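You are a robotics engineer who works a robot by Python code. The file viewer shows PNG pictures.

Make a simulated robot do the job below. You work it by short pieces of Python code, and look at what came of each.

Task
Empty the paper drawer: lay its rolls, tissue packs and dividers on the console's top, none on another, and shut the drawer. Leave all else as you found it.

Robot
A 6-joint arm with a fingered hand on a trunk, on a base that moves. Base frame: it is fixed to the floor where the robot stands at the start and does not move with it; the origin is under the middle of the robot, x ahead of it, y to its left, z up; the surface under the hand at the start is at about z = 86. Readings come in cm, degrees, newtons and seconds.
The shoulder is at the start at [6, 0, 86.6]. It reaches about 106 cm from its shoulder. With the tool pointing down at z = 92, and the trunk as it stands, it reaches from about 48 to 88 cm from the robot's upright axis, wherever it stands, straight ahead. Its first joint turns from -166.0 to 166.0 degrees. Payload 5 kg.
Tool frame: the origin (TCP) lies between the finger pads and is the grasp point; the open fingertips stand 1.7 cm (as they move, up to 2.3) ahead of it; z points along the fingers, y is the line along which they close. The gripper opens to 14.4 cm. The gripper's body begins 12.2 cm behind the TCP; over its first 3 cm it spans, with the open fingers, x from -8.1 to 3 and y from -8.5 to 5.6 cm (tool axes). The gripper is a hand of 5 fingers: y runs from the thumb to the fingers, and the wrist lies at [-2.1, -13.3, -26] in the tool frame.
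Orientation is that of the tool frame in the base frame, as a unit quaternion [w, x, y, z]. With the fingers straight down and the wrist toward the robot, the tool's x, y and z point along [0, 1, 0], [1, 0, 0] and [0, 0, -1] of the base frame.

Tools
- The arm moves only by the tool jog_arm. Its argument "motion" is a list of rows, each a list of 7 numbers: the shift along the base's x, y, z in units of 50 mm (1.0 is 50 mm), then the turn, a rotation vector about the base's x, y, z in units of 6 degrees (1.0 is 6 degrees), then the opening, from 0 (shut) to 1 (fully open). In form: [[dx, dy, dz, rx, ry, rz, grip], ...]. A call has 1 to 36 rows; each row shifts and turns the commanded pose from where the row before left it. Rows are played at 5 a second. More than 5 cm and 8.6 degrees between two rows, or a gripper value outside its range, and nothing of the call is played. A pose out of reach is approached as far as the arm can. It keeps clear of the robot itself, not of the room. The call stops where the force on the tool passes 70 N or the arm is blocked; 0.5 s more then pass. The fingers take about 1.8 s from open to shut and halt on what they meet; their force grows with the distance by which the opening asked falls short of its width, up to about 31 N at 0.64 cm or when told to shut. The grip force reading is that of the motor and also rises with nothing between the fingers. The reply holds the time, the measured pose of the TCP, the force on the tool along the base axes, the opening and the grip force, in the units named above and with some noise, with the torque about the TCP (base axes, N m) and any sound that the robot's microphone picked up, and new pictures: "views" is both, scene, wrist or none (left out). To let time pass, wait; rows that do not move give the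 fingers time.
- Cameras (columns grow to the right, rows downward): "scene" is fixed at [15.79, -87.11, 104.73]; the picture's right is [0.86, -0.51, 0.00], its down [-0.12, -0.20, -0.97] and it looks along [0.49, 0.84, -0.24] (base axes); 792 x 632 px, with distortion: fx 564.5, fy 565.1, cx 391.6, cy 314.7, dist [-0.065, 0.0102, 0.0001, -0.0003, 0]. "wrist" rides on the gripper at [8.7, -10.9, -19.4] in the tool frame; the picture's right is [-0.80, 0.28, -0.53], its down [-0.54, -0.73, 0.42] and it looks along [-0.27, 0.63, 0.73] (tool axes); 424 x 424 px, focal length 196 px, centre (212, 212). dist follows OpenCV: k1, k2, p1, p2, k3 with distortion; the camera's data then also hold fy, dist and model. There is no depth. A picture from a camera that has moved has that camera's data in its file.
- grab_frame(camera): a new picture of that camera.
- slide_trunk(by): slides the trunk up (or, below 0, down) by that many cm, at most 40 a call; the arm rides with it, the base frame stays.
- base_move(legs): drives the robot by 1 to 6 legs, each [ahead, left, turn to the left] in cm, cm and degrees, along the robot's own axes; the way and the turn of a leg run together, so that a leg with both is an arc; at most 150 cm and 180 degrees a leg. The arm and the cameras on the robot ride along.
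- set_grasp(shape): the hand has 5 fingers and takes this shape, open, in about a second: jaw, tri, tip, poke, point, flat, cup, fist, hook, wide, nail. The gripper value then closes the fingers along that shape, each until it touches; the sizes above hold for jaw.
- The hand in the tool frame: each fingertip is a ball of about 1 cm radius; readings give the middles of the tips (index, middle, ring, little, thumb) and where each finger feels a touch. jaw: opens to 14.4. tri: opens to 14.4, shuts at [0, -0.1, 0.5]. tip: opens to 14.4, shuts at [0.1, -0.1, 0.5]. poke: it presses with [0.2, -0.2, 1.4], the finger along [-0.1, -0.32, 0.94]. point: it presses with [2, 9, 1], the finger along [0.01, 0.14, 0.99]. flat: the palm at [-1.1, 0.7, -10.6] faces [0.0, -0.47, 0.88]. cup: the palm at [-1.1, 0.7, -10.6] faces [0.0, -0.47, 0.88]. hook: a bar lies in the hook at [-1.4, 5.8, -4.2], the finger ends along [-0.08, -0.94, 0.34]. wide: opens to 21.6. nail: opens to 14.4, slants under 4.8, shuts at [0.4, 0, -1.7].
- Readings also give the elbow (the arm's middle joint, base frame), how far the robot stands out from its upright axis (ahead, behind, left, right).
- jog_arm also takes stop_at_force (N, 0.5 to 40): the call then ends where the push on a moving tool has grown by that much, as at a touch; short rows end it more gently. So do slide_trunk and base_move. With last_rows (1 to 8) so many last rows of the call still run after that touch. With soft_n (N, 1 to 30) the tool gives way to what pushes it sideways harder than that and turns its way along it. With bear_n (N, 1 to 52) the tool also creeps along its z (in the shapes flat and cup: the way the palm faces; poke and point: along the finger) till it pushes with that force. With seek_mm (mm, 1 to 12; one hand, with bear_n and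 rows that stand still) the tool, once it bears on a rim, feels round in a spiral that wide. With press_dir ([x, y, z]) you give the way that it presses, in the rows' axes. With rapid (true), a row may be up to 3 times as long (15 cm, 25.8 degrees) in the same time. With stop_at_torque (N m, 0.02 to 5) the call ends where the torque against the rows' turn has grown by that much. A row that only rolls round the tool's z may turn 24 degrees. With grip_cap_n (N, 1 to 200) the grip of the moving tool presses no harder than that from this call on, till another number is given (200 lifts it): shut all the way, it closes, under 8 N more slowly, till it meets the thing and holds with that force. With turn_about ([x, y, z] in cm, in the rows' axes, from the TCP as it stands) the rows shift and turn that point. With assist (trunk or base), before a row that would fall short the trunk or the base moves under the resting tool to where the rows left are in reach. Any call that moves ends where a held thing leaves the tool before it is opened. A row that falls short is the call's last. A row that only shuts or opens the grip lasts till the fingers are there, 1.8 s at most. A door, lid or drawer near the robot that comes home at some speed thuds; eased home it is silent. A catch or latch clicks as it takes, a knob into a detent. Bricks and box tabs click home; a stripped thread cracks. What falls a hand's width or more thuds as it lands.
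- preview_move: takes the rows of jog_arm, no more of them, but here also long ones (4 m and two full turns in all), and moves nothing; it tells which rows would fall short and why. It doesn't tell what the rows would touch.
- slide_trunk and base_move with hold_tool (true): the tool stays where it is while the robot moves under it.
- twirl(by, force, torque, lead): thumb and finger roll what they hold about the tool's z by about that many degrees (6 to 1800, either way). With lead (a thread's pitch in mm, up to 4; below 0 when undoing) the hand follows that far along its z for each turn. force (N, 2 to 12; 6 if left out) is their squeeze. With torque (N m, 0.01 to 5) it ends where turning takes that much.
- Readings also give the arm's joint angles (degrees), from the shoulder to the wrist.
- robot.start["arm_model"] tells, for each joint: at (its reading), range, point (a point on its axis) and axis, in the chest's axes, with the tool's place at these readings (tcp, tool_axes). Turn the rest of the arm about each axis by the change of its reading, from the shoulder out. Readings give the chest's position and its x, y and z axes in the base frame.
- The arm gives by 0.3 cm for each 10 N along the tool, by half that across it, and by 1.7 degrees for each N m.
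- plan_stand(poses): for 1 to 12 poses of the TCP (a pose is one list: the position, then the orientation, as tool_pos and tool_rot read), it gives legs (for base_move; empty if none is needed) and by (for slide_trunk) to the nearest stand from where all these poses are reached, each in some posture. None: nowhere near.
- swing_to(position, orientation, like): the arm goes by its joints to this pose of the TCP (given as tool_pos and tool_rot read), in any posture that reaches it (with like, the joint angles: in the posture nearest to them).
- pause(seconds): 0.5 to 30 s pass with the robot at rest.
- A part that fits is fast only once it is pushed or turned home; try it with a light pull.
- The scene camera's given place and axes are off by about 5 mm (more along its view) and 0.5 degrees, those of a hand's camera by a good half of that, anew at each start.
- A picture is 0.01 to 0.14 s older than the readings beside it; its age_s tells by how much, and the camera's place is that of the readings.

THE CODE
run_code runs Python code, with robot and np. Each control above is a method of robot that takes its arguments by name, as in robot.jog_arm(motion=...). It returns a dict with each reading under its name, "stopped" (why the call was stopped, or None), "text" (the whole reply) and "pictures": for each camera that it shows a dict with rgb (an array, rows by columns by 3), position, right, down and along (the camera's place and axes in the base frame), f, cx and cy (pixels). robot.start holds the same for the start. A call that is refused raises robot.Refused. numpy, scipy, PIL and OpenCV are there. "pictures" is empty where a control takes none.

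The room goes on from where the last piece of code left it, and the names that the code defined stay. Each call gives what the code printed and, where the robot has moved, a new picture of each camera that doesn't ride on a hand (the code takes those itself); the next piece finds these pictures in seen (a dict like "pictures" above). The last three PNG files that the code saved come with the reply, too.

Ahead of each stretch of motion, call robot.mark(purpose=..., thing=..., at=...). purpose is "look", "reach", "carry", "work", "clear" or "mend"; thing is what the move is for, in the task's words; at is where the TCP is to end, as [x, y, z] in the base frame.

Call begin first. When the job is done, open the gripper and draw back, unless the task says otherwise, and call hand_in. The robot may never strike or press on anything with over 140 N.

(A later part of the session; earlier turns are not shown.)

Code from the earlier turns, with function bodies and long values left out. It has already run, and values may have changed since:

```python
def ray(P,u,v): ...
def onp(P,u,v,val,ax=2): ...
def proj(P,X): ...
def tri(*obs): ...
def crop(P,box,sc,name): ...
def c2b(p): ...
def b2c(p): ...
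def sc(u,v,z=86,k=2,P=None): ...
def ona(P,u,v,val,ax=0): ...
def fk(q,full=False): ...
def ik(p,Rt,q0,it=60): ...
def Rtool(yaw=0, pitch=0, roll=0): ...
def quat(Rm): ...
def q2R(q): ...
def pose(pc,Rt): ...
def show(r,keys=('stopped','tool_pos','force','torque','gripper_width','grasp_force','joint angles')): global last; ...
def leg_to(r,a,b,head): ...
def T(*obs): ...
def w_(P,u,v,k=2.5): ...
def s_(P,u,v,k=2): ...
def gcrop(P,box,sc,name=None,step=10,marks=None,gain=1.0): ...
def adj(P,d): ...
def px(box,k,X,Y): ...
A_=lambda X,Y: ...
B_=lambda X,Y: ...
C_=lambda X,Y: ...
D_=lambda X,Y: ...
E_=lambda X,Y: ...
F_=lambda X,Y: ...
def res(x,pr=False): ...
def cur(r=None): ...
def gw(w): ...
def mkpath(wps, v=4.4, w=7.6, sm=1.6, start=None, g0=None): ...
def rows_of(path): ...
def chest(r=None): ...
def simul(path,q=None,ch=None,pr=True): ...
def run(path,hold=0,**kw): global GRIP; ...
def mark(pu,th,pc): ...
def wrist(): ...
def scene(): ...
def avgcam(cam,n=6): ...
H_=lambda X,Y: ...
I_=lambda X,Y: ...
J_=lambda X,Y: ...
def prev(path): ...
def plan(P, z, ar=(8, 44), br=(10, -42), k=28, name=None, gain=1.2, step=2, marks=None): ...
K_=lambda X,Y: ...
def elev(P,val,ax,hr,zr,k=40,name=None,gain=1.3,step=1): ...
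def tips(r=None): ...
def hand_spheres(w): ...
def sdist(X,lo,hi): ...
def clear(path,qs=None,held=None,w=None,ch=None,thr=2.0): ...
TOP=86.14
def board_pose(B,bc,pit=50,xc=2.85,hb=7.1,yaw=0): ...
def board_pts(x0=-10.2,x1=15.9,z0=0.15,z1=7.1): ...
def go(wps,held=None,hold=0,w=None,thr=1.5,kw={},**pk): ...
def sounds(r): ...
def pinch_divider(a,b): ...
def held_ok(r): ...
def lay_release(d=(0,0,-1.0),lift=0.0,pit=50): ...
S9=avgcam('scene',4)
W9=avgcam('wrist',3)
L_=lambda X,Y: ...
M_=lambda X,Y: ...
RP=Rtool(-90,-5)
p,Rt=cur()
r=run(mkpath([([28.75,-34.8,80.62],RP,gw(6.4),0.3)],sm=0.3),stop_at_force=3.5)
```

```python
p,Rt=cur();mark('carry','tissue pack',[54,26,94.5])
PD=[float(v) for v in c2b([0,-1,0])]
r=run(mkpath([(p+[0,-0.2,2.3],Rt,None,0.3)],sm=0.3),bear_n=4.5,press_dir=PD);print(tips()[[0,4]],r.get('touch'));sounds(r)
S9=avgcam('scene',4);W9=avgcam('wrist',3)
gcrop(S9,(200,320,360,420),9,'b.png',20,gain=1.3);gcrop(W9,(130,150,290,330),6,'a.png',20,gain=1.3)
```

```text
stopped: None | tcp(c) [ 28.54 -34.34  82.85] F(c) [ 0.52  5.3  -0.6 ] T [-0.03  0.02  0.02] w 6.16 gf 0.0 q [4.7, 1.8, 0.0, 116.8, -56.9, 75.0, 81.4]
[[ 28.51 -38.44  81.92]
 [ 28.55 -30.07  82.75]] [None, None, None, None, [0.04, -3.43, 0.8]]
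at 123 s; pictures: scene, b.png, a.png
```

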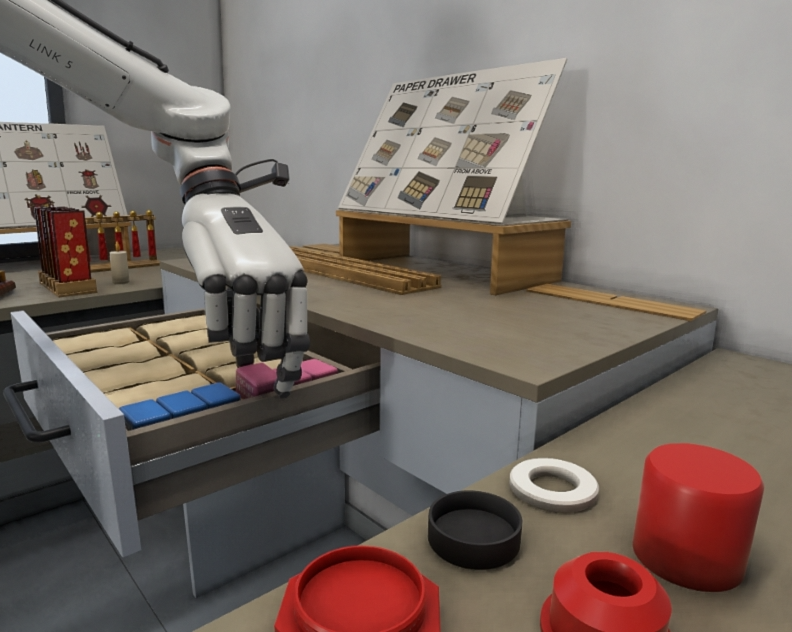

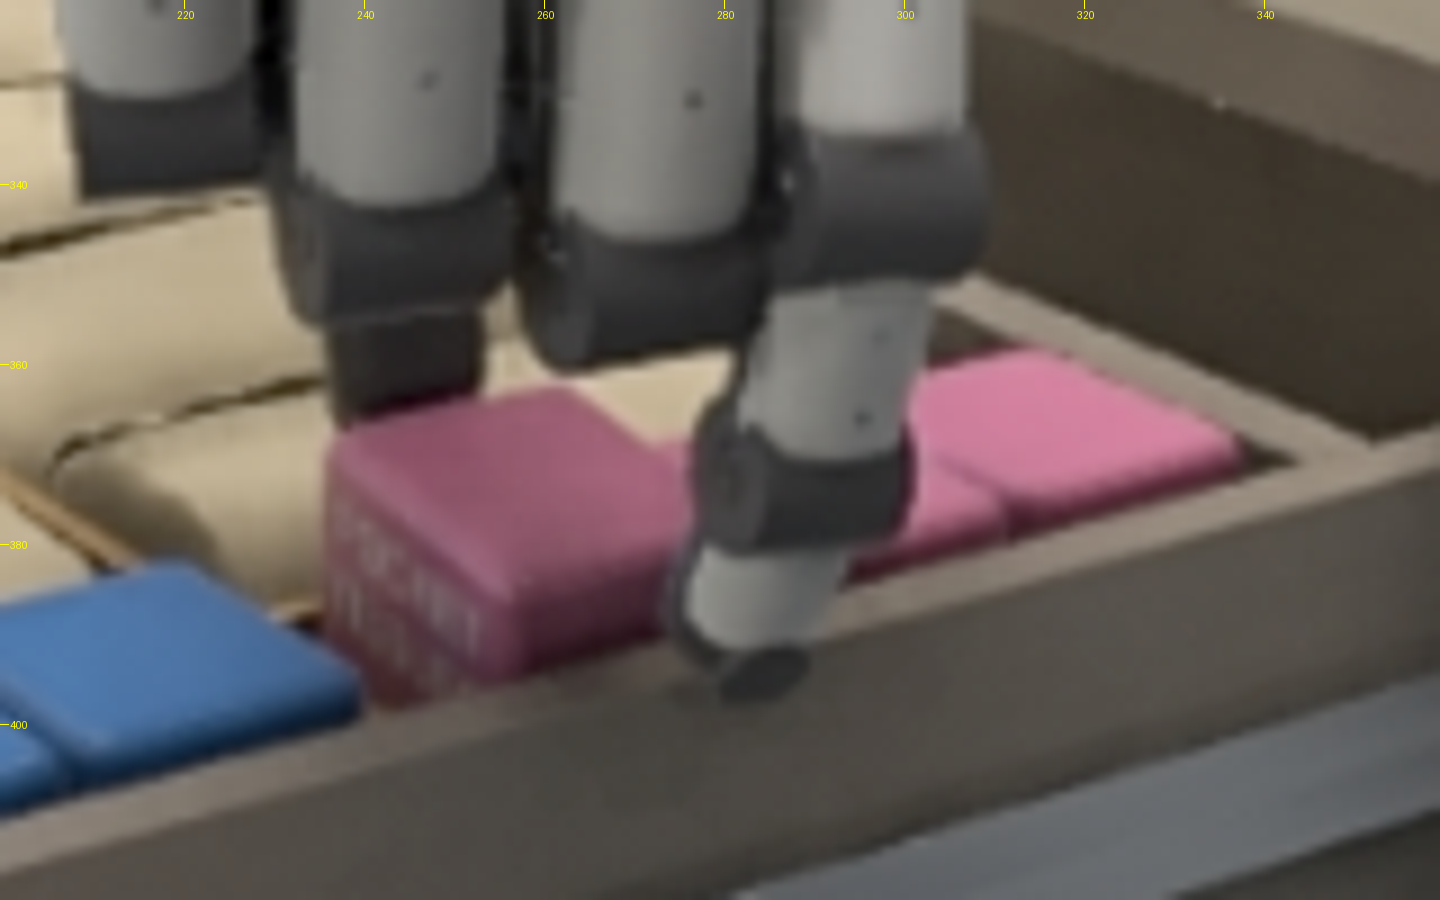

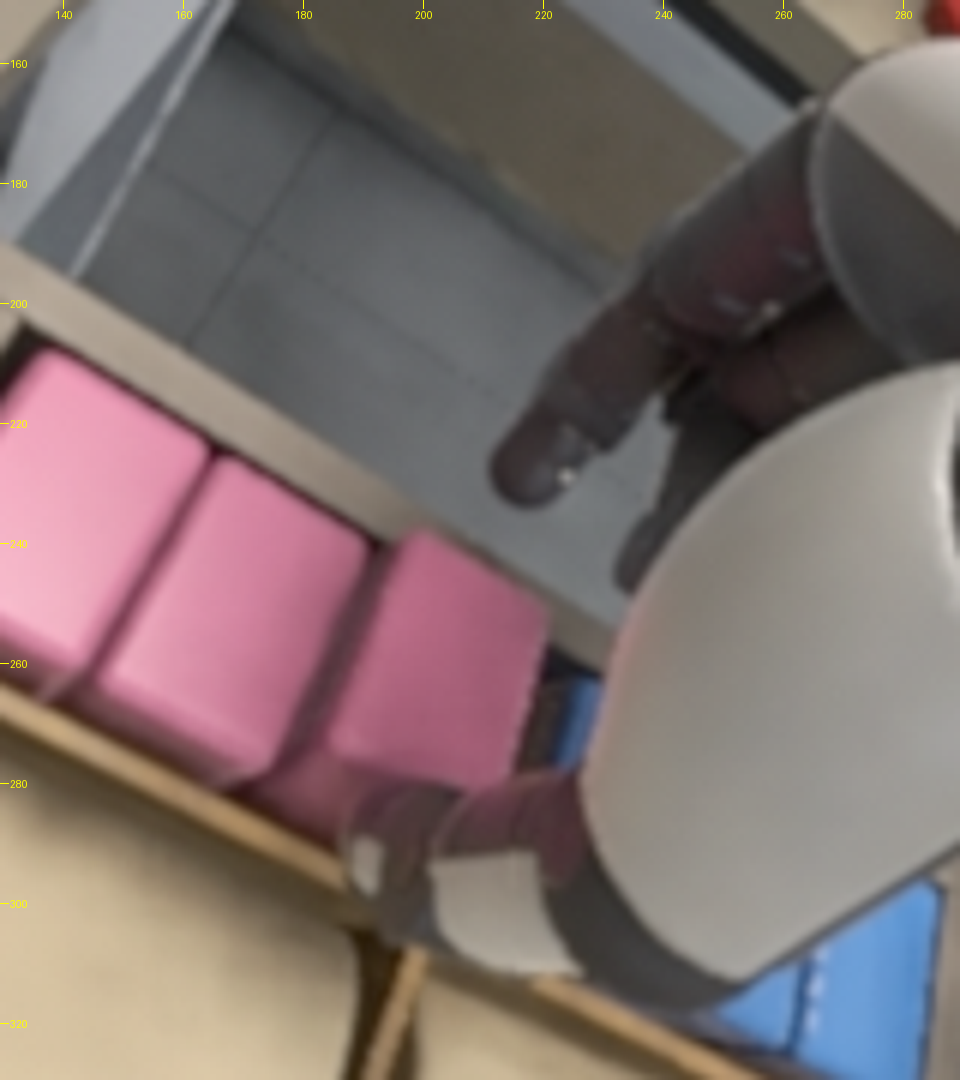

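```python
p,Rt=cur()
r=run(mkpath([(p+[0,0.3,-0.05],Rt,gw(3.6),0.1)],sm=0.3),hold=1,grip_cap_n=8);print(tips()[[0,4]],r.get('touch'),r['fingertips']);sounds(r)
```

```text
stopped: stopped in row 4: the held thing left the tool; the commanded pose is now the measured one | tcp(c) [ 28.53 -33.92  82.78] F(c) [-0.32  5.67  0.  ] T [ 0.04 -0.02  0.  ] w 5.06 gf 8.0 q [4.2, 1.8, 0.0, 116.9, -56.9, 75.2, 81.7]
[[ 28.62 -36.89  82.04]
 [ 28.54 -30.01  82.73]] [[0.18, 2.21, 0.81], None, None, None, [0.01, -2.94, 0.55]] [[0.08, 3.03, 0.47], [-1.23, -0.32, -8.3], [-3.46, -0.63, -9.23], [-5.15, -0.7, -9.98], [0.02, -3.89, 0.4]]
at 125 s; pictures: scene
```

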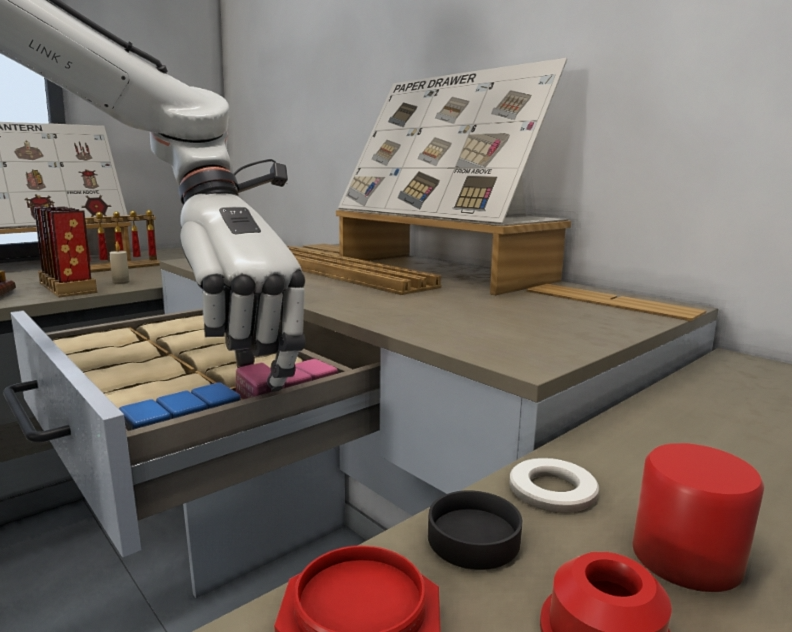

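```python
p,Rt=cur()
r=run(mkpath([(p+[0.05,0.6,0.1],Rt,None,0.4),(p+[0.1,0.8,1.2],Rt,None,0.6),(p+[0.1,0.9,4],Rt,None,1.2)],sm=0.3),hold=2);print(tips()[[0,4]],r.get('touch'),r['fingertips']);sounds(r)
S9=avgcam('scene',4);W9=avgcam('wrist',3)
gcrop(S9,(200,290,360,410),8,'b.png',20,gain=1.3);gcrop(W9,(130,150,290,330),6,'a.png',20,gain=1.3)
```

```text
stopped: stopped in row 5: the held thing left the tool; the commanded pose is now the measured one | tcp(c) [ 28.58 -33.61  83.49] F(c) [0.35 0.24 0.9 ] T [-0.02 -0.03 -0.02] w 3.17 gf 8.1 q [3.7, 1.4, 0.0, 116.4, -57.1, 76.6, 81.1]
[[ 28.62 -35.82  82.78]
 [ 28.5  -31.22  83.34]] None [[0.05, 2.26, 0.51], [-1.21, -0.47, -7.05], [-3.54, -0.97, -8.1], [-5.14, -1.06, -8.97], [-0.09, -2.37, 0.36]]
at 126 s; pictures: scene, b.png, a.png
```

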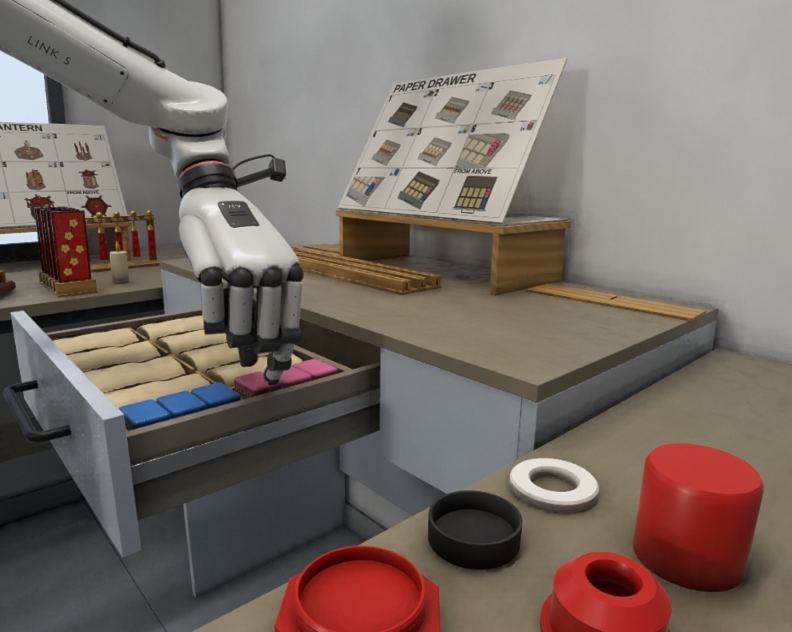

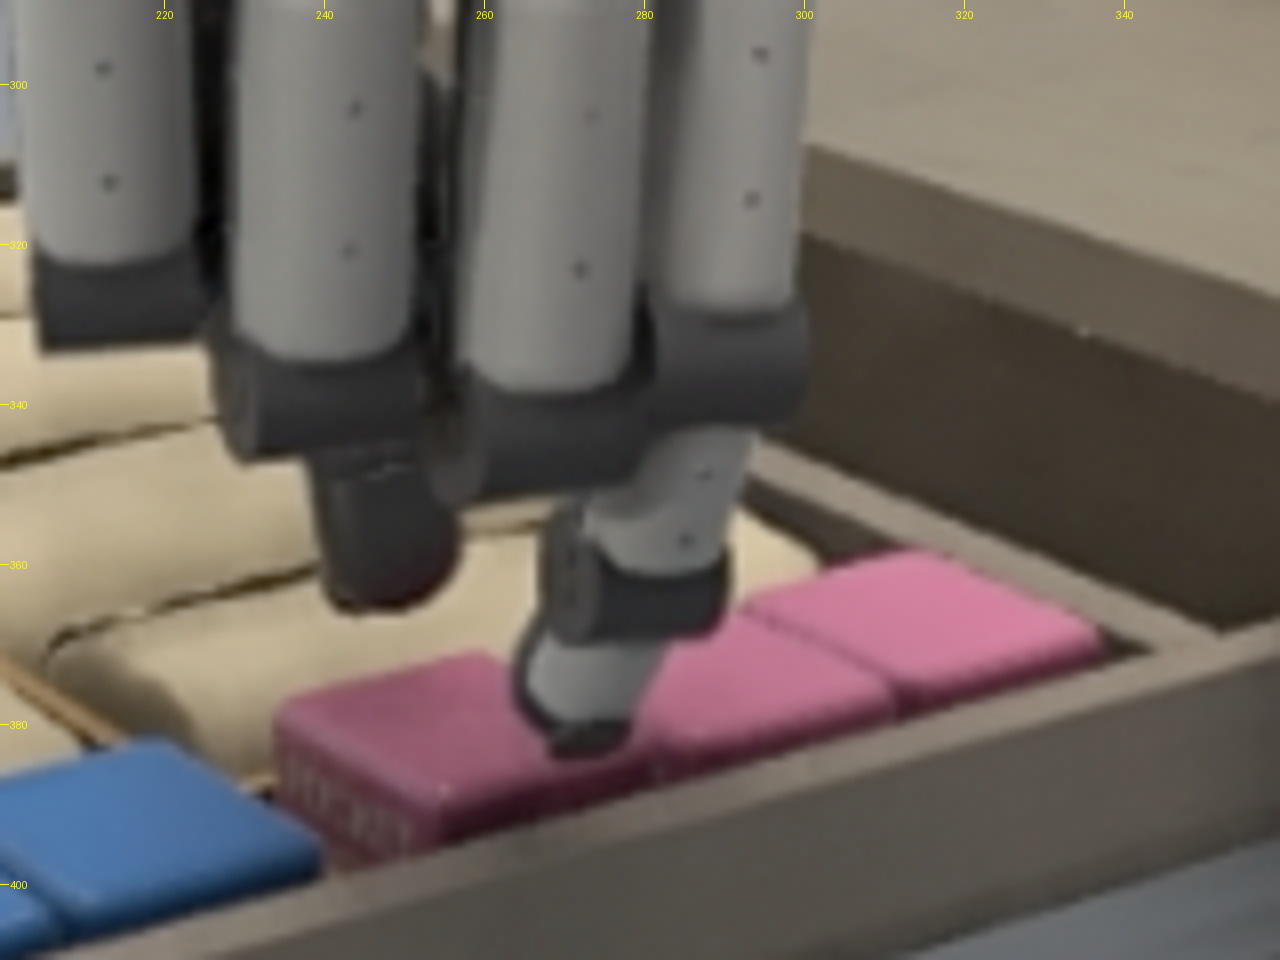

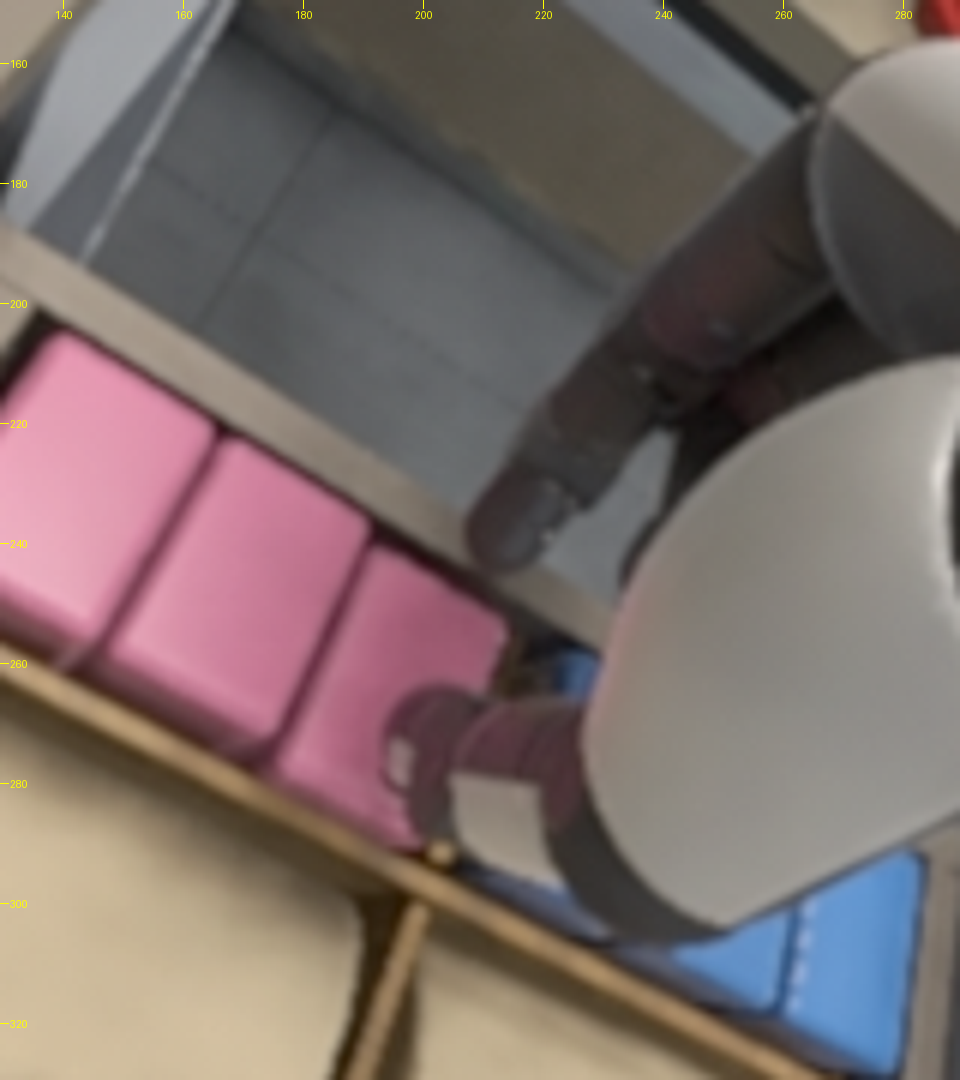

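```python
R0_=Rtool(0)
p,Rt=cur()
pth=mkpath([([27.5,-29,86],Rtool(-70,-2),gw(2.2)),([25.87,-20.8,83],R0_,gw(1.0)),([25.87,-20.8,78.8],R0_,None),([25.87,-20.8,87],R0_,None)],g0=gw(3.2))
qs,es=simul(pth);print(qs.round());clear(pth,qs);print(prev(pth))
```

```text
n 17 maxerr 0.01 maxdq [ 2.26  3.38  3.29 11.62  6.92 16.12] min [ -3.03 -23.29 116.35 -58.57  23.69 -19.88] max [  5.87   1.5  141.48   3.91  76.72  81.34] end [  5.87 -23.29 135.75  -2.35  35.77 -19.68]
[[  4.   2. 116. -57.  77.  81.]
 [  3.   0. 117. -57.  76.  80.]
 [  1.  -3. 120. -58.  74.  78.]
 [ -1.  -6. 122. -59.  72.  75.]
 [ -3.  -9. 125. -58.  68.  71.]
 [ -3. -11. 127. -57.  63.  68.]
 [ -3. -13. 130. -55.  57.  63.]
 [ -2. -15. 132. -52.  51.  58.]
 [ -1. -17. 134. -48.  46.  51.]
 [ -0. -19. 136. -42.  41.  43.]
 [  1. -20. 137. -35.  36.  32.]
 [  2. -20. 138. -26.  32.  19.]
 [  4. -21. 139. -14.  29.   3.]
 [  5. -20. 140.  -3.  27. -13.]
 [  6. -19. 141.   4.  24. -20.]
 [  6. -20. 140.   2.  26. -20.]
 [  6. -22. 137.  -1.  33. -20.]
 [  6. -23. 136.  -2.  36. -20.]]
near: {'sideR': (0.9, 'h16', 0)}
every row is in reach
at 126 s; pictures: scene
```

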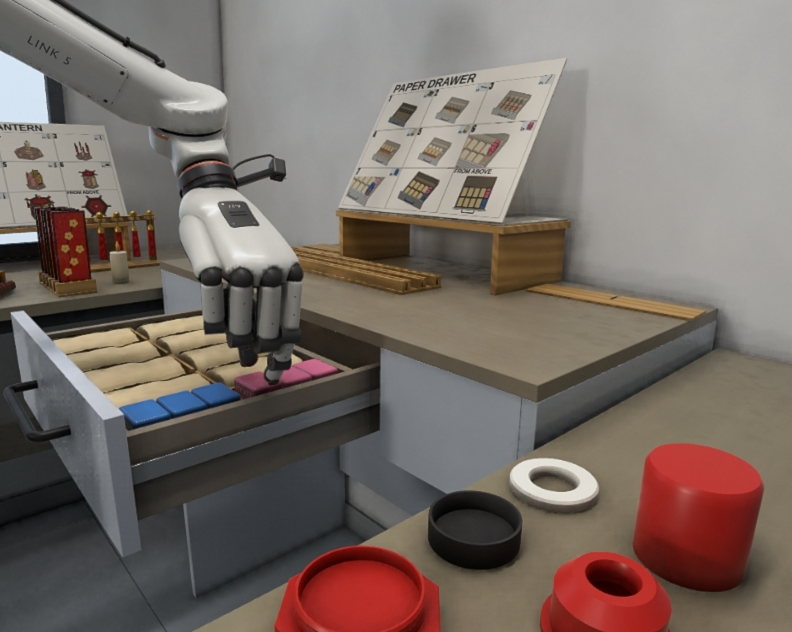

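```python
mark('reach','cross divider',[25.87,-20.8,79])
r=go([([27.7,-29.5,86.5],Rtool(-65,0),gw(4))],g0=gw(3.2),kw=dict(grip_cap_n=200))
r=robot.set_grasp(shape='tri');GRIP=1.0;show(r)
r=go([([26.1,-21.5,85],Rtool(-8),gw(1.8)),([25.87,-20.8,82.8],R0_,gw(0.7))],hold=1)
print(tips()[[0,1,4]])
W8=avgcam('wrist',4);plan(W8,79.6,name='a.png',marks=tips()[[0,1,4]],ar=(12,42),br=(8,-38),k=30)
```

```text
n 5 maxerr 0.01 maxdq [1.82 3.38 2.65 0.91 3.   3.11] min [ -2.57  -9.93 116.35 -59.94  66.51  70.71] max [  3.58   1.5  125.3  -57.23  76.72  81.34] end [ -2.57  -9.93 125.3  -59.94  66.51  70.71]
near: {'sideR': (0.9, 'h16', 0)}
stopped: None | tcp(c) [ 27.85 -29.51  86.63] F(c) [-0.02 -0.1   0.4 ] T [0.02 0.02 0.01] w 3.91 gf 0.1 q [-2.6, -9.9, 0.0, 125.2, -60.1, 66.6, 70.5]
stopped: None | tcp(c) [ 27.82 -29.54  86.6 ] F(c) [ 0.2  -0.04 -0.4 ] T [ 0.03  0.03 -0.03] w 13.91 gf 0.2 q [-2.5, -9.9, 0.0, 125.2, -59.9, 66.6, 70.4]
n 11 maxerr 0.01 maxdq [ 1.53  2.23  2.26 10.93  5.16 15.01] min [ -2.59 -21.73 124.94 -59.98  27.71 -19.63] max [  5.89  -9.69 139.74   1.63  66.63  70.39] end [  5.89 -20.29 139.74   1.63  27.71 -19.63]
near: {}
stopped: None | tcp(c) [ 25.85 -20.88  82.7 ] F(c) [-0.28  0.16  0.4 ] T [-0.02 -0.04 -0.03] w 0.92 gf 8.3 q [6.0, -20.3, 0.0, 139.9, 1.7, 27.6, -19.7]
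[[ 26.74 -19.65  82.29]
 [ 26.73 -22.12  82.29]
 [ 24.97 -20.74  82.53]]
at 131 s; pictures: scene, a.png
```

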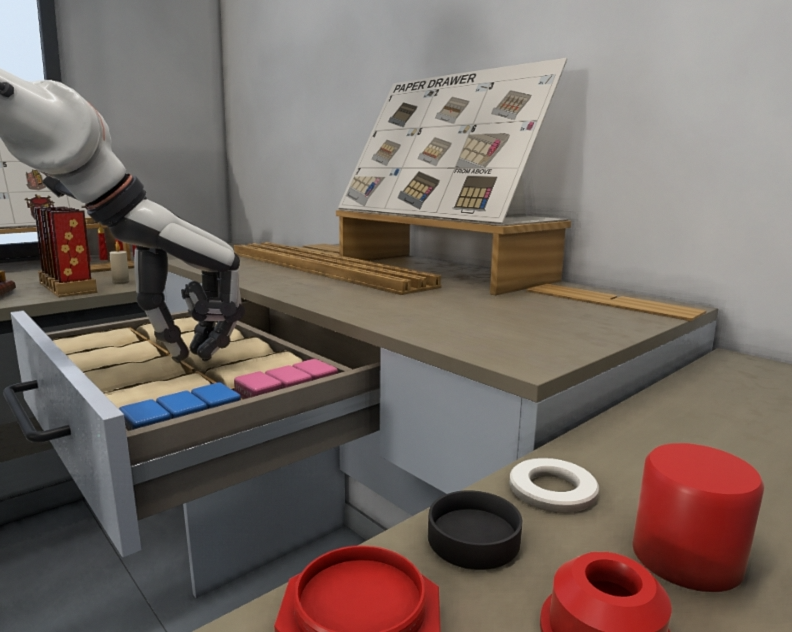

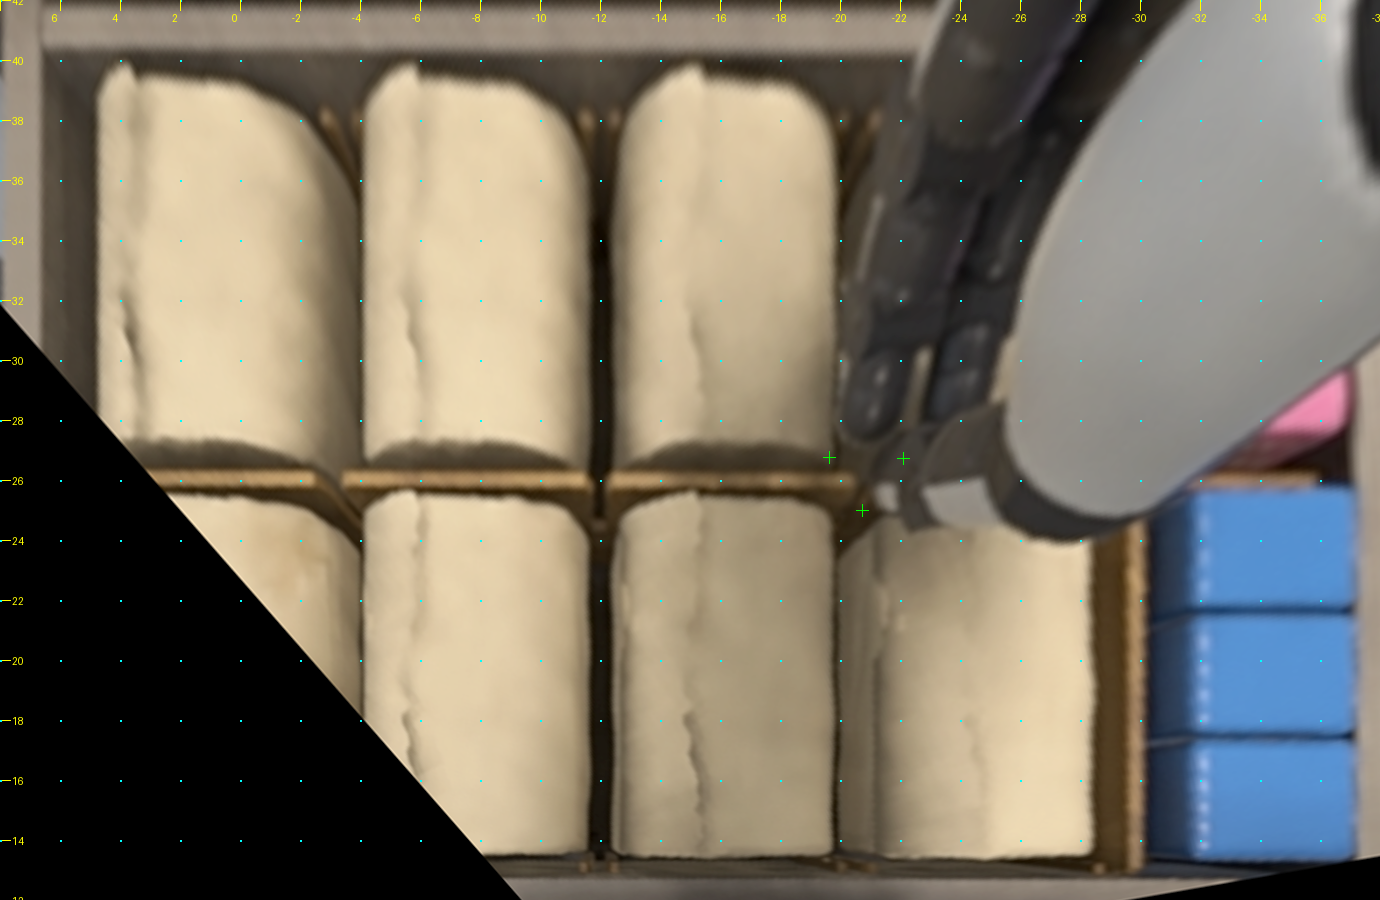

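```python
print(last['text'])
r=robot.pause(seconds=0.5);show(r);print(r['fingertips'],r.get('touch'))
```

```text
clock: 131.5
tool_pos: [29.36, -15.56, 82.7]
tool_rot: [0.0, 0.637, 0.771, -0.001]
force: [-0.3, 0.1, 0.4]
torque: [-0.01, -0.04, -0.03]
gripper_width: 0.92
grasp_force: 8.3
shape: tri
fingertips: [[1.23, 0.89, 0.41], [-1.24, 0.88, 0.41], [-3.48, -1.0, -8.02], [-5.07, -1.14, -8.89], [0.13, -0.88, 0.17]]
joint angles: [6.0, -20.3, 0.0, 139.9, 1.7, 27.6, -19.7]
elbow: [-20.88, -23.71, 125.6]
joints allow a turn about the tool's z of: [0.0, 0.0]
trunk travel left (down, up): [-31.9, 27.1]
robot x, y, heading: [-18.41, -23.88, 11.2]
stands out: [55.1, 31.9, 31.9, 31.9]
chest position: [-18.13, -23.84, 91.03]
chest axes: [[0.9815, 0.1917, -0.0002], [-0.1917, 0.9815, -0.0004], [0.0002, 0.0004, 1.0]]
stopped: None | tcp(c) [ 25.85 -20.87  82.71] F(c) [ 0.05  0.8  -0.6 ] T [ 0.02 -0.01 -0.01] w 0.78 gf 0.1 q [6.0, -20.3, 0.0, 139.9, 1.8, 27.6, -19.7]
[[1.12, 0.89, 0.32], [-1.24, 0.88, 0.41], [-3.57, -1.02, -8.05], [-5.18, -1.23, -9.01], [0.12, -0.86, 0.18]] None
at 132 s; pictures: scene
```

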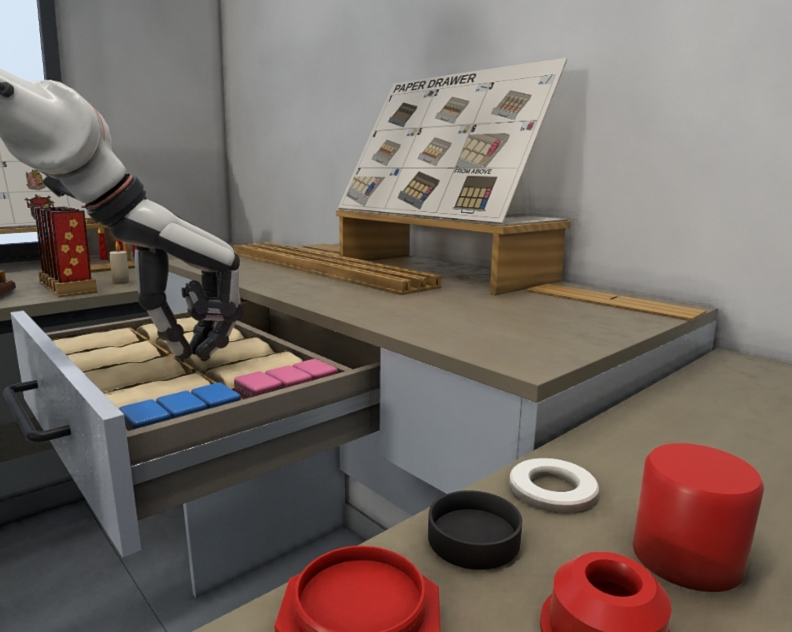

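```python
r=run(mkpath([([25.95,-20.85,81.8],R0_,gw(1.3),0.5)],sm=0.3),hold=1);print(r['fingertips'],r.get('touch'))
```

```text
stopped: None | tcp(c) [ 25.98 -20.73  81.79] F(c) [-0.08  0.63  0.3 ] T [-0.02  0.01 -0.03] w 1.36 gf 0.1 q [5.7, -19.6, 0.0, 140.6, 2.4, 26.0, -19.2]
[[1.19, 1.57, 0.55], [-1.25, 1.59, 0.55], [-3.51, -1.03, -7.87], [-5.21, -1.15, -8.8], [0.03, -1.66, 0.43]] None
at 133 s; pictures: scene
```

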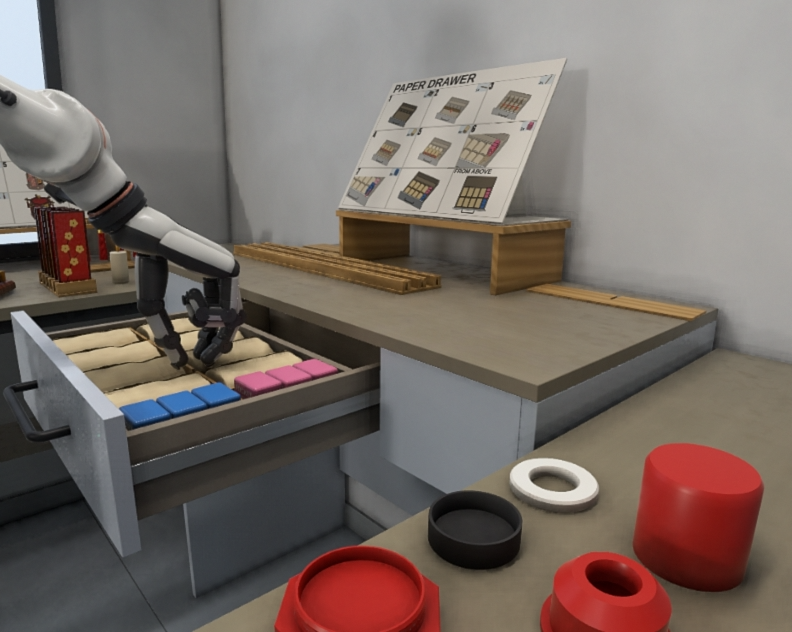

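```python
r=run(mkpath([([25.95,-20.85,80.8],R0_,gw(0.9),0.8),([25.95,-20.85,78.7],R0_,None,0.45)],sm=0.3),stop_at_force=12);print(tips()[[0,1,4]],r.get('touch'))
r=robot.jog_arm(motion=[[0,0,0,0,0,0,0]]*2);GRIP=0;show(r);print(r['fingertips'],r.get('touch'))
pg=cur()[0].copy()
mark('carry','cross divider',[49.7,-19.6,92.7])
if held_ok(r):
    r=run(mkpath([([pg[0],-20.85,83],R0_,0,0.6)],sm=0.5),stop_at_force=20);print(r['fingertips'],r.get('touch'));sounds(r)
    S7=avgcam('scene',4);gcrop(S7,(60,270,340,430),5.5,'b.png',20,gain=1.4)
```

```text
stopped: None | tcp(c) [ 25.91 -20.84  79.04] F(c) [-1.29 -0.36  6.3 ] T [-0.02 -0.06  0.01] w 0.94 gf 0.0 q [6.3, -16.8, 0.0, 142.8, 8.6, 19.9, -23.3]
[[ 27.37 -19.6   78.46]
 [ 27.29 -22.13  78.58]
 [ 24.35 -20.84  78.63]] None
stopped: None | tcp(c) [ 26.03 -20.87  78.98] F(c) [1.37 1.26 4.6 ] T [ 0.   -0.09  0.01] w 0.0 gf 31.1 q [6.3, -16.7, 0.0, 142.9, 9.0, 19.6, -23.5]
[[1.08, 0.77, 0.45], [-1.09, 0.81, 0.45], [-3.55, -0.9, -8.93], [-5.15, -0.98, -9.7], [0.0, -0.87, 0.3]] [[1.1, 0.13, 0.59], [-1.08, 0.09, 0.52], None, None, [0.03, -0.3, 0.32]]
stopped: None | tcp(c) [ 25.86 -20.9   82.33] F(c) [ 5.48 -4.32 -8.  ] T [ 0.07 -0.15  0.03] w 0.0 gf 31.2 q [6.0, -20.1, 0.0, 139.9, 1.6, 27.6, -19.5]
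[[1.1, 0.85, 0.59], [-1.12, 0.9, 0.51], [-3.53, -0.67, -9.2], [-5.28, -0.81, -9.98], [0.0, -0.87, 0.3]] [[1.11, 0.23, 0.64], [-1.14, 0.19, 0.55], None, None, [-0.08, -0.15, 0.29]]
at 139 s; pictures: scene, b.png
```

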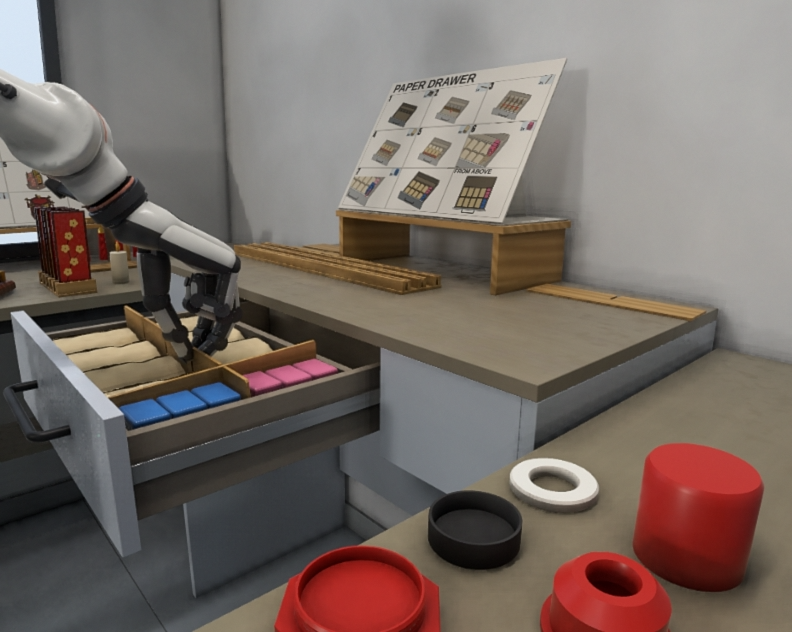

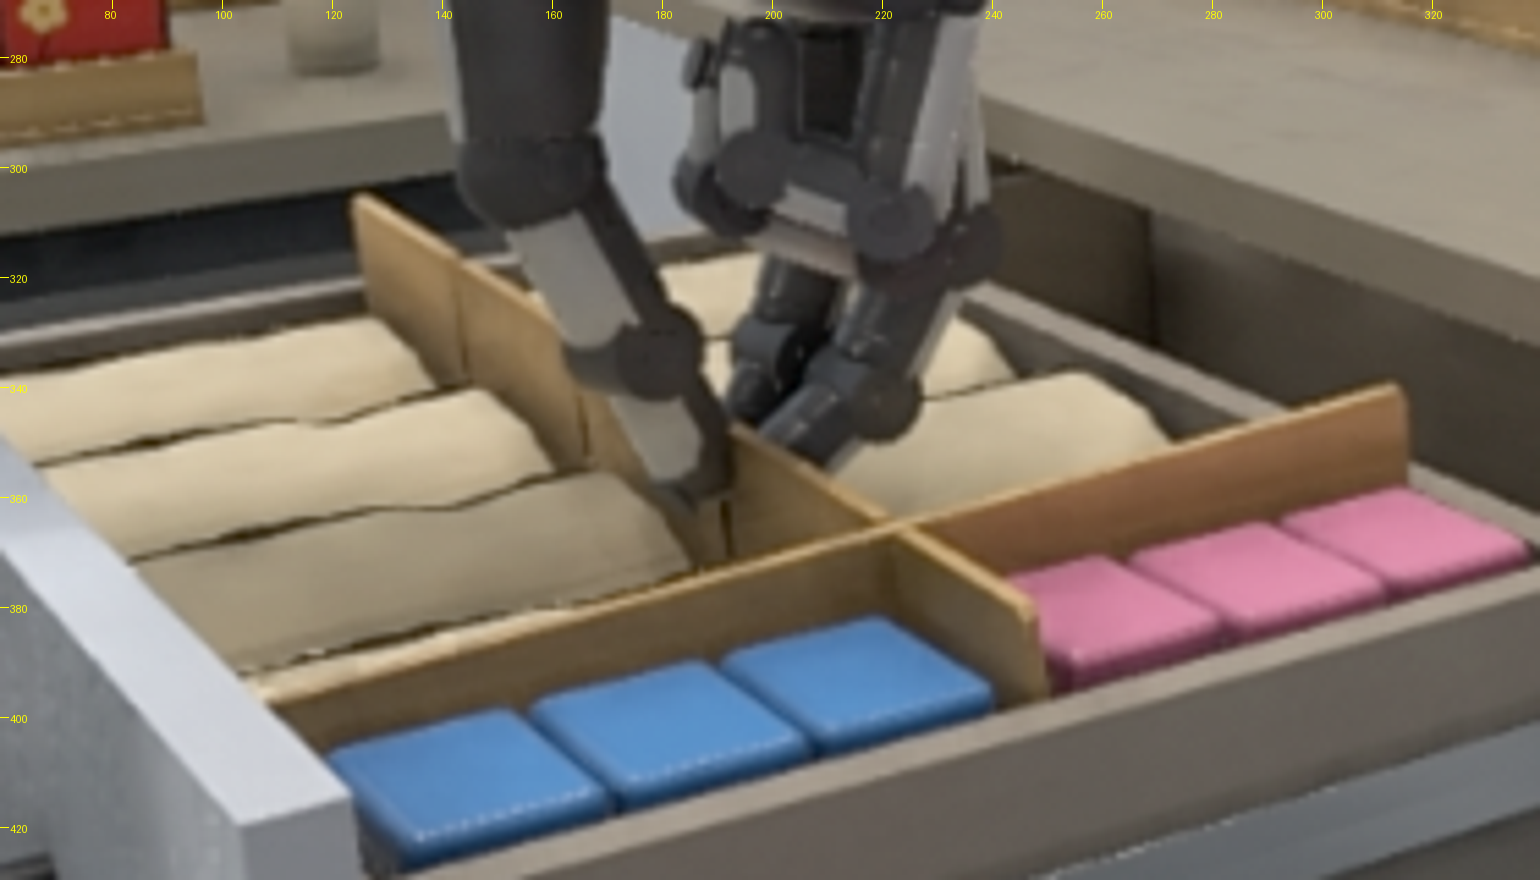

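```python
r=run(mkpath([([26.05,-21.0,82.8],R0_,0,0.5),([26.1,-21.05,87],R0_,0,0.6)],sm=0.5),stop_at_force=15);print(r['fingertips'],r.get('touch'));sounds(r)
if not r['stopped']:
    r=robot.slide_trunk(by=8);show(r);print(r['fingertips'],r.get('touch'));sounds(r)
S7=avgcam('scene',4);W7=avgcam('wrist',3)
gcrop(S7,(40,180,380,430),4.5,'b.png',20,gain=1.4);gcrop(W7,(0,0,424,424),2.5,'w.png',20)
```

```text
stopped: None | tcp(c) [ 26.18 -20.97  87.35] F(c) [-0.02  0.41 -1.5 ] T [ 0.01 -0.01 -0.01] w 0.0 gf 31.2 q [6.3, -23.1, 0.0, 134.8, -2.5, 37.0, -20.2]
[[1.03, 0.73, 0.46], [-1.12, 0.9, 0.51], [-3.53, -0.67, -9.2], [-5.28, -0.81, -9.98], [0.08, -0.79, 0.28]] [[1.11, 0.14, 0.38], [-1.1, 0.04, 0.5], None, None, [-0.2, -0.36, 0.39]]
stopped: None | tcp(c) [ 26.03 -20.85  95.38] F(c) [-0.16  0.23 -1.3 ] T [-0.04 -0.   -0.03] w 0.0 gf 31.3 q [6.2, -23.1, 0.0, 135.0, -2.5, 36.8, -20.2]
[[1.03, 0.73, 0.46], [-1.12, 0.9, 0.51], [-3.53, -0.67, -9.2], [-5.28, -0.81, -9.98], [0.08, -0.79, 0.28]] [[1.11, 0.09, 0.45], [-1.11, 0.15, 0.53], None, None, [-0.17, -0.26, 0.33]]
at 143 s; pictures: scene, b.png, w.png
```

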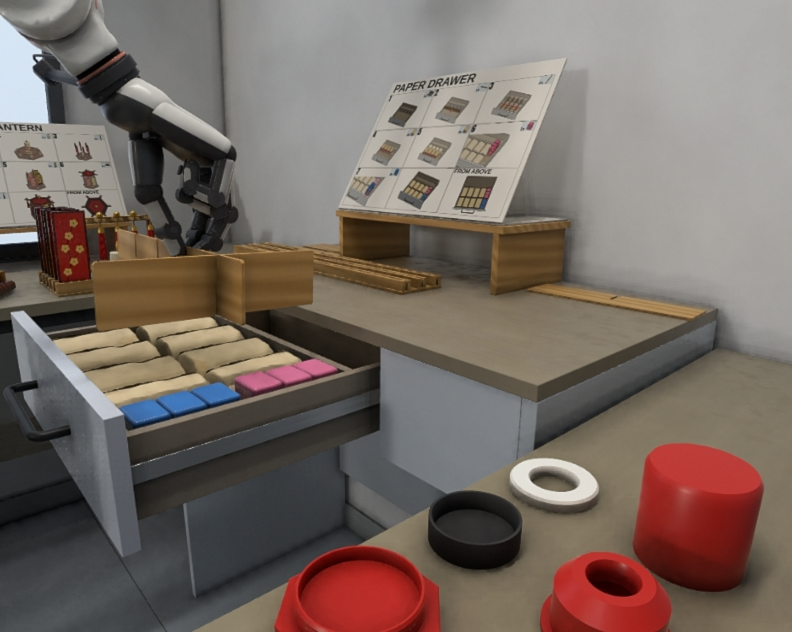

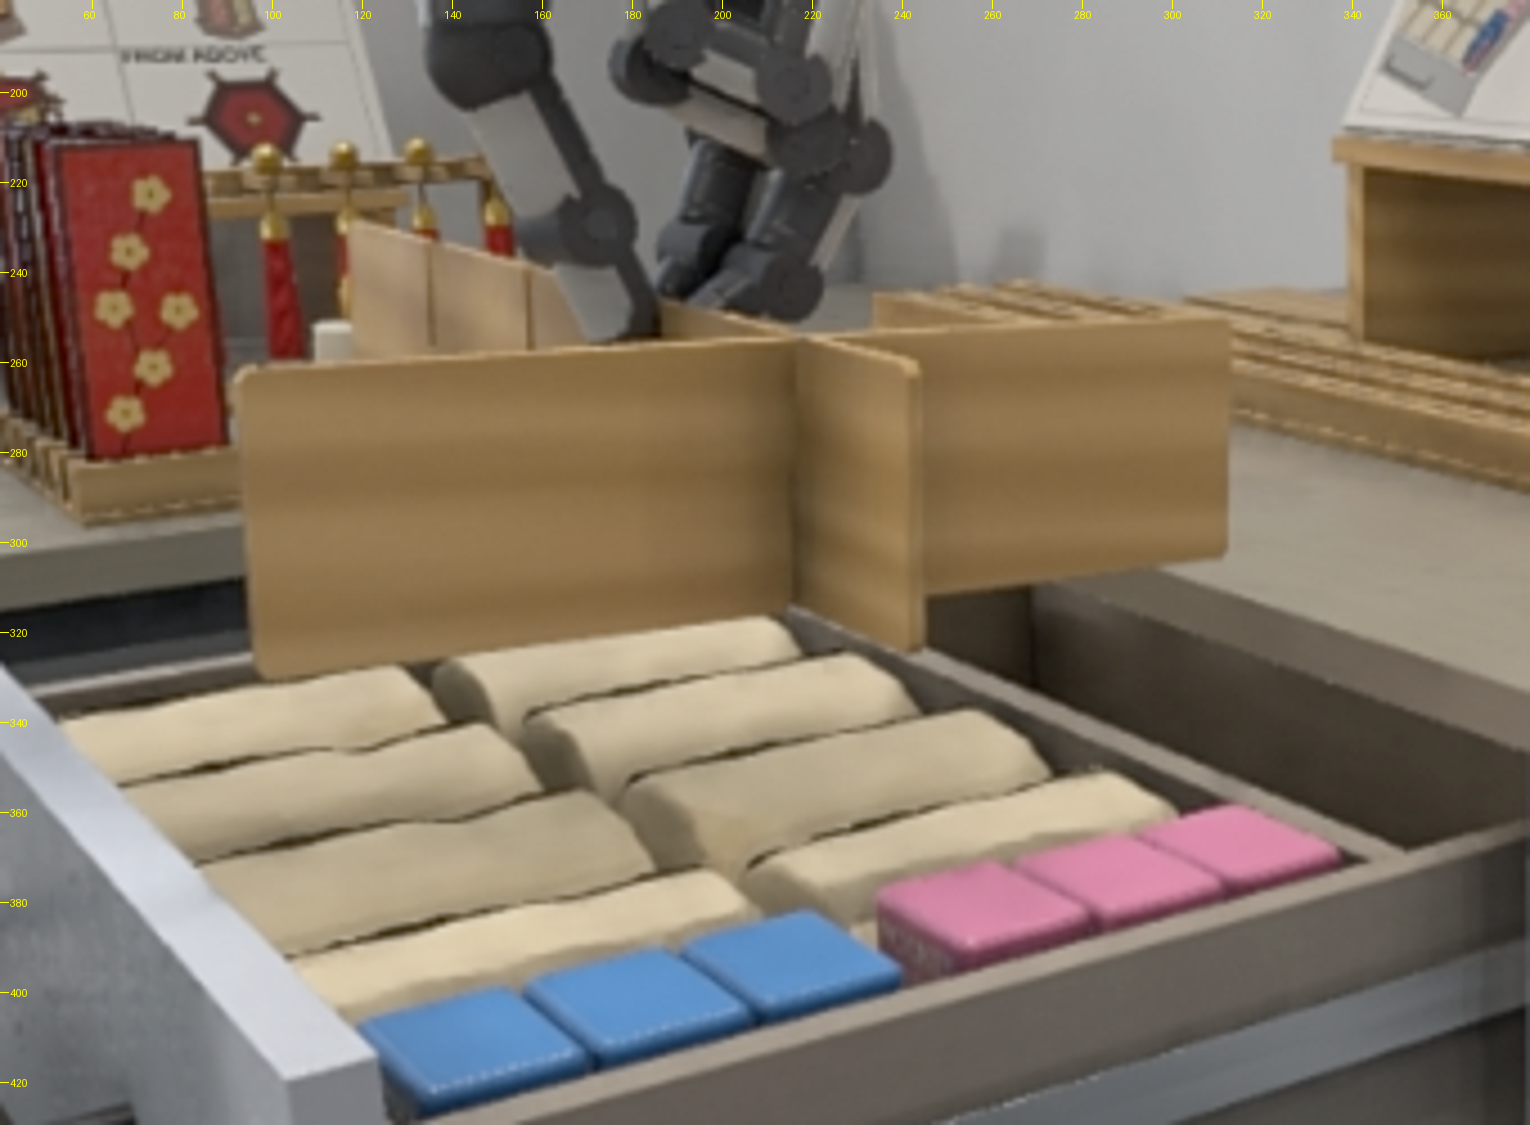

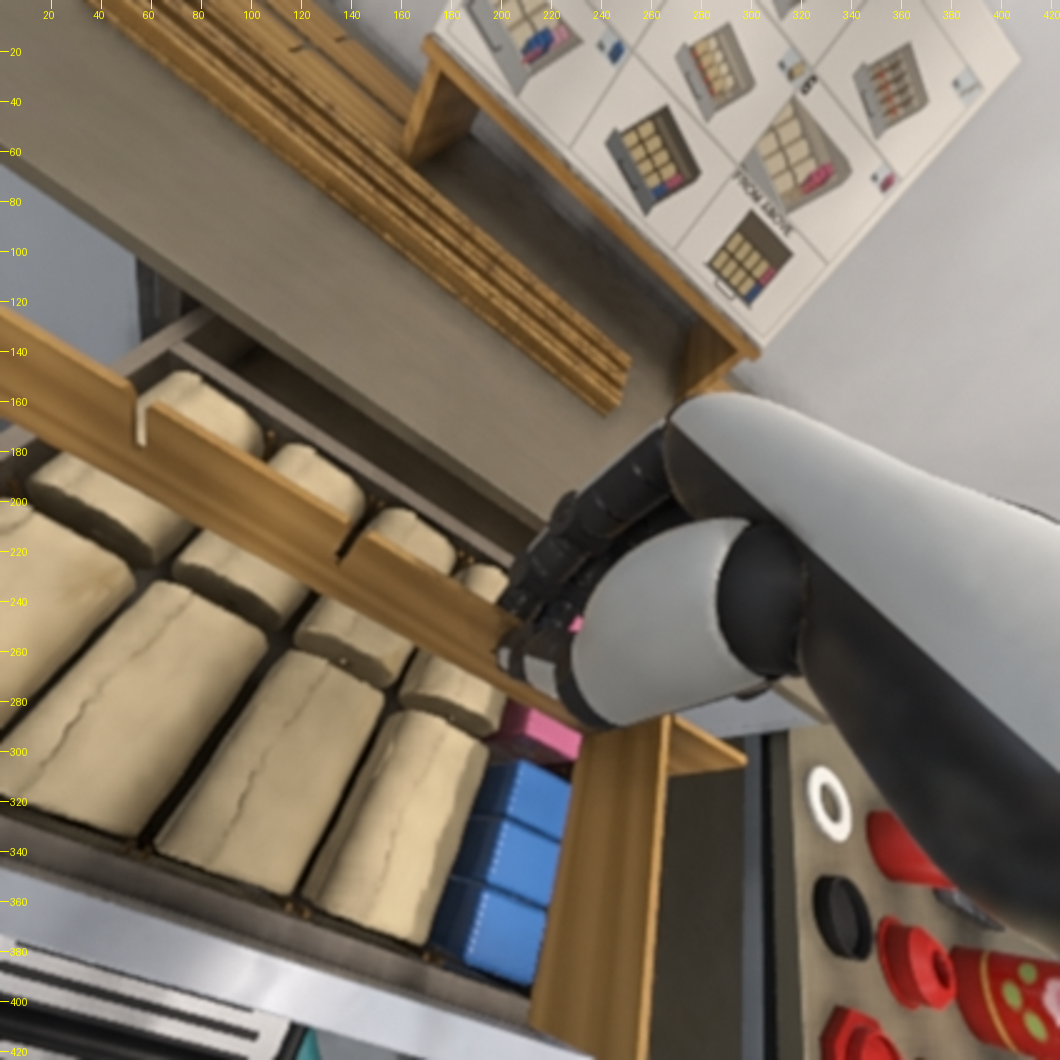

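```python
print('rack end',b2c(onp(*w_(W7,610,415),TOP)),'edge',b2c(onp(*w_(W7,0,148),TOP)),b2c(onp(*w_(W7,520,515),TOP)),'rack front',b2c(onp(*w_(W7,300,172),TOP)))
HX=np.array([[x,0,z] for x in np.linspace(-15,26.5,12) for z in (-0.6,6.4)]+[[-8.9,y,z] for y in np.linspace(-13,13,8) for z in (-0.6,6.4)])
r=go([([47,-19.9,95.2],R0_,0),([49.8,-19.9,94.3],R0_,0,2.5),([49.8,-19.9,93.5],R0_,0,1.5)],held=HX)
r=run(mkpath([([49.8,-19.9,92.3],R0_,0,0.4)],sm=0.3),stop_at_force=4);print(r.get('touch'));sounds(r)
S7=avgcam('scene',4);gcrop(S7,(180,200,560,400),4,'b.png',20,gain=1.4)
```

```text
rack end [ 59.08 -26.57  86.14] edge [41.06 17.25 86.14] [ 40.19 -21.54  86.14] rack front [58.54  8.8  86.14]
n 9 maxerr 0.00 maxdq [0.74 6.55 6.71 0.75 1.41 1.44] min [  2.34 -22.98  96.86  -6.47  33.8  -19.43] max [  5.86  16.06 134.79  -3.23  36.91 -13.13] end [  2.34  16.06  96.9   -6.2   34.91 -13.13]
near: {'top/held': (1.0, 'held', 9)}
stopped: None | tcp(c) [ 49.86 -20.13  93.44] F(c) [-0.24  0.35 -1.3 ] T [-0.01 -0.02 -0.02] w 0.0 gf 30.8 q [2.7, 15.6, 0.0, 97.5, -5.4, 34.1, -13.6]
stopped: stopped in row 4: the force on the tool changed by as much as was asked; the commanded pose now lies on the row's line, as far along as the tool got | tcp(c) [ 49.83 -20.03  92.61] F(c) [ 0.14 -0.33  0.4 ] T [ 0.   -0.03 -0.03] w 0.0 gf 30.9 q [2.4, 16.4, 0.0, 97.7, -5.7, 33.6, -13.0]
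[[1.18, 0.09, 0.53], [-1.4, 0.12, 0.48], None, None, [0.1, -0.34, 0.4]]
at 148 s; pictures: scene, b.png
```

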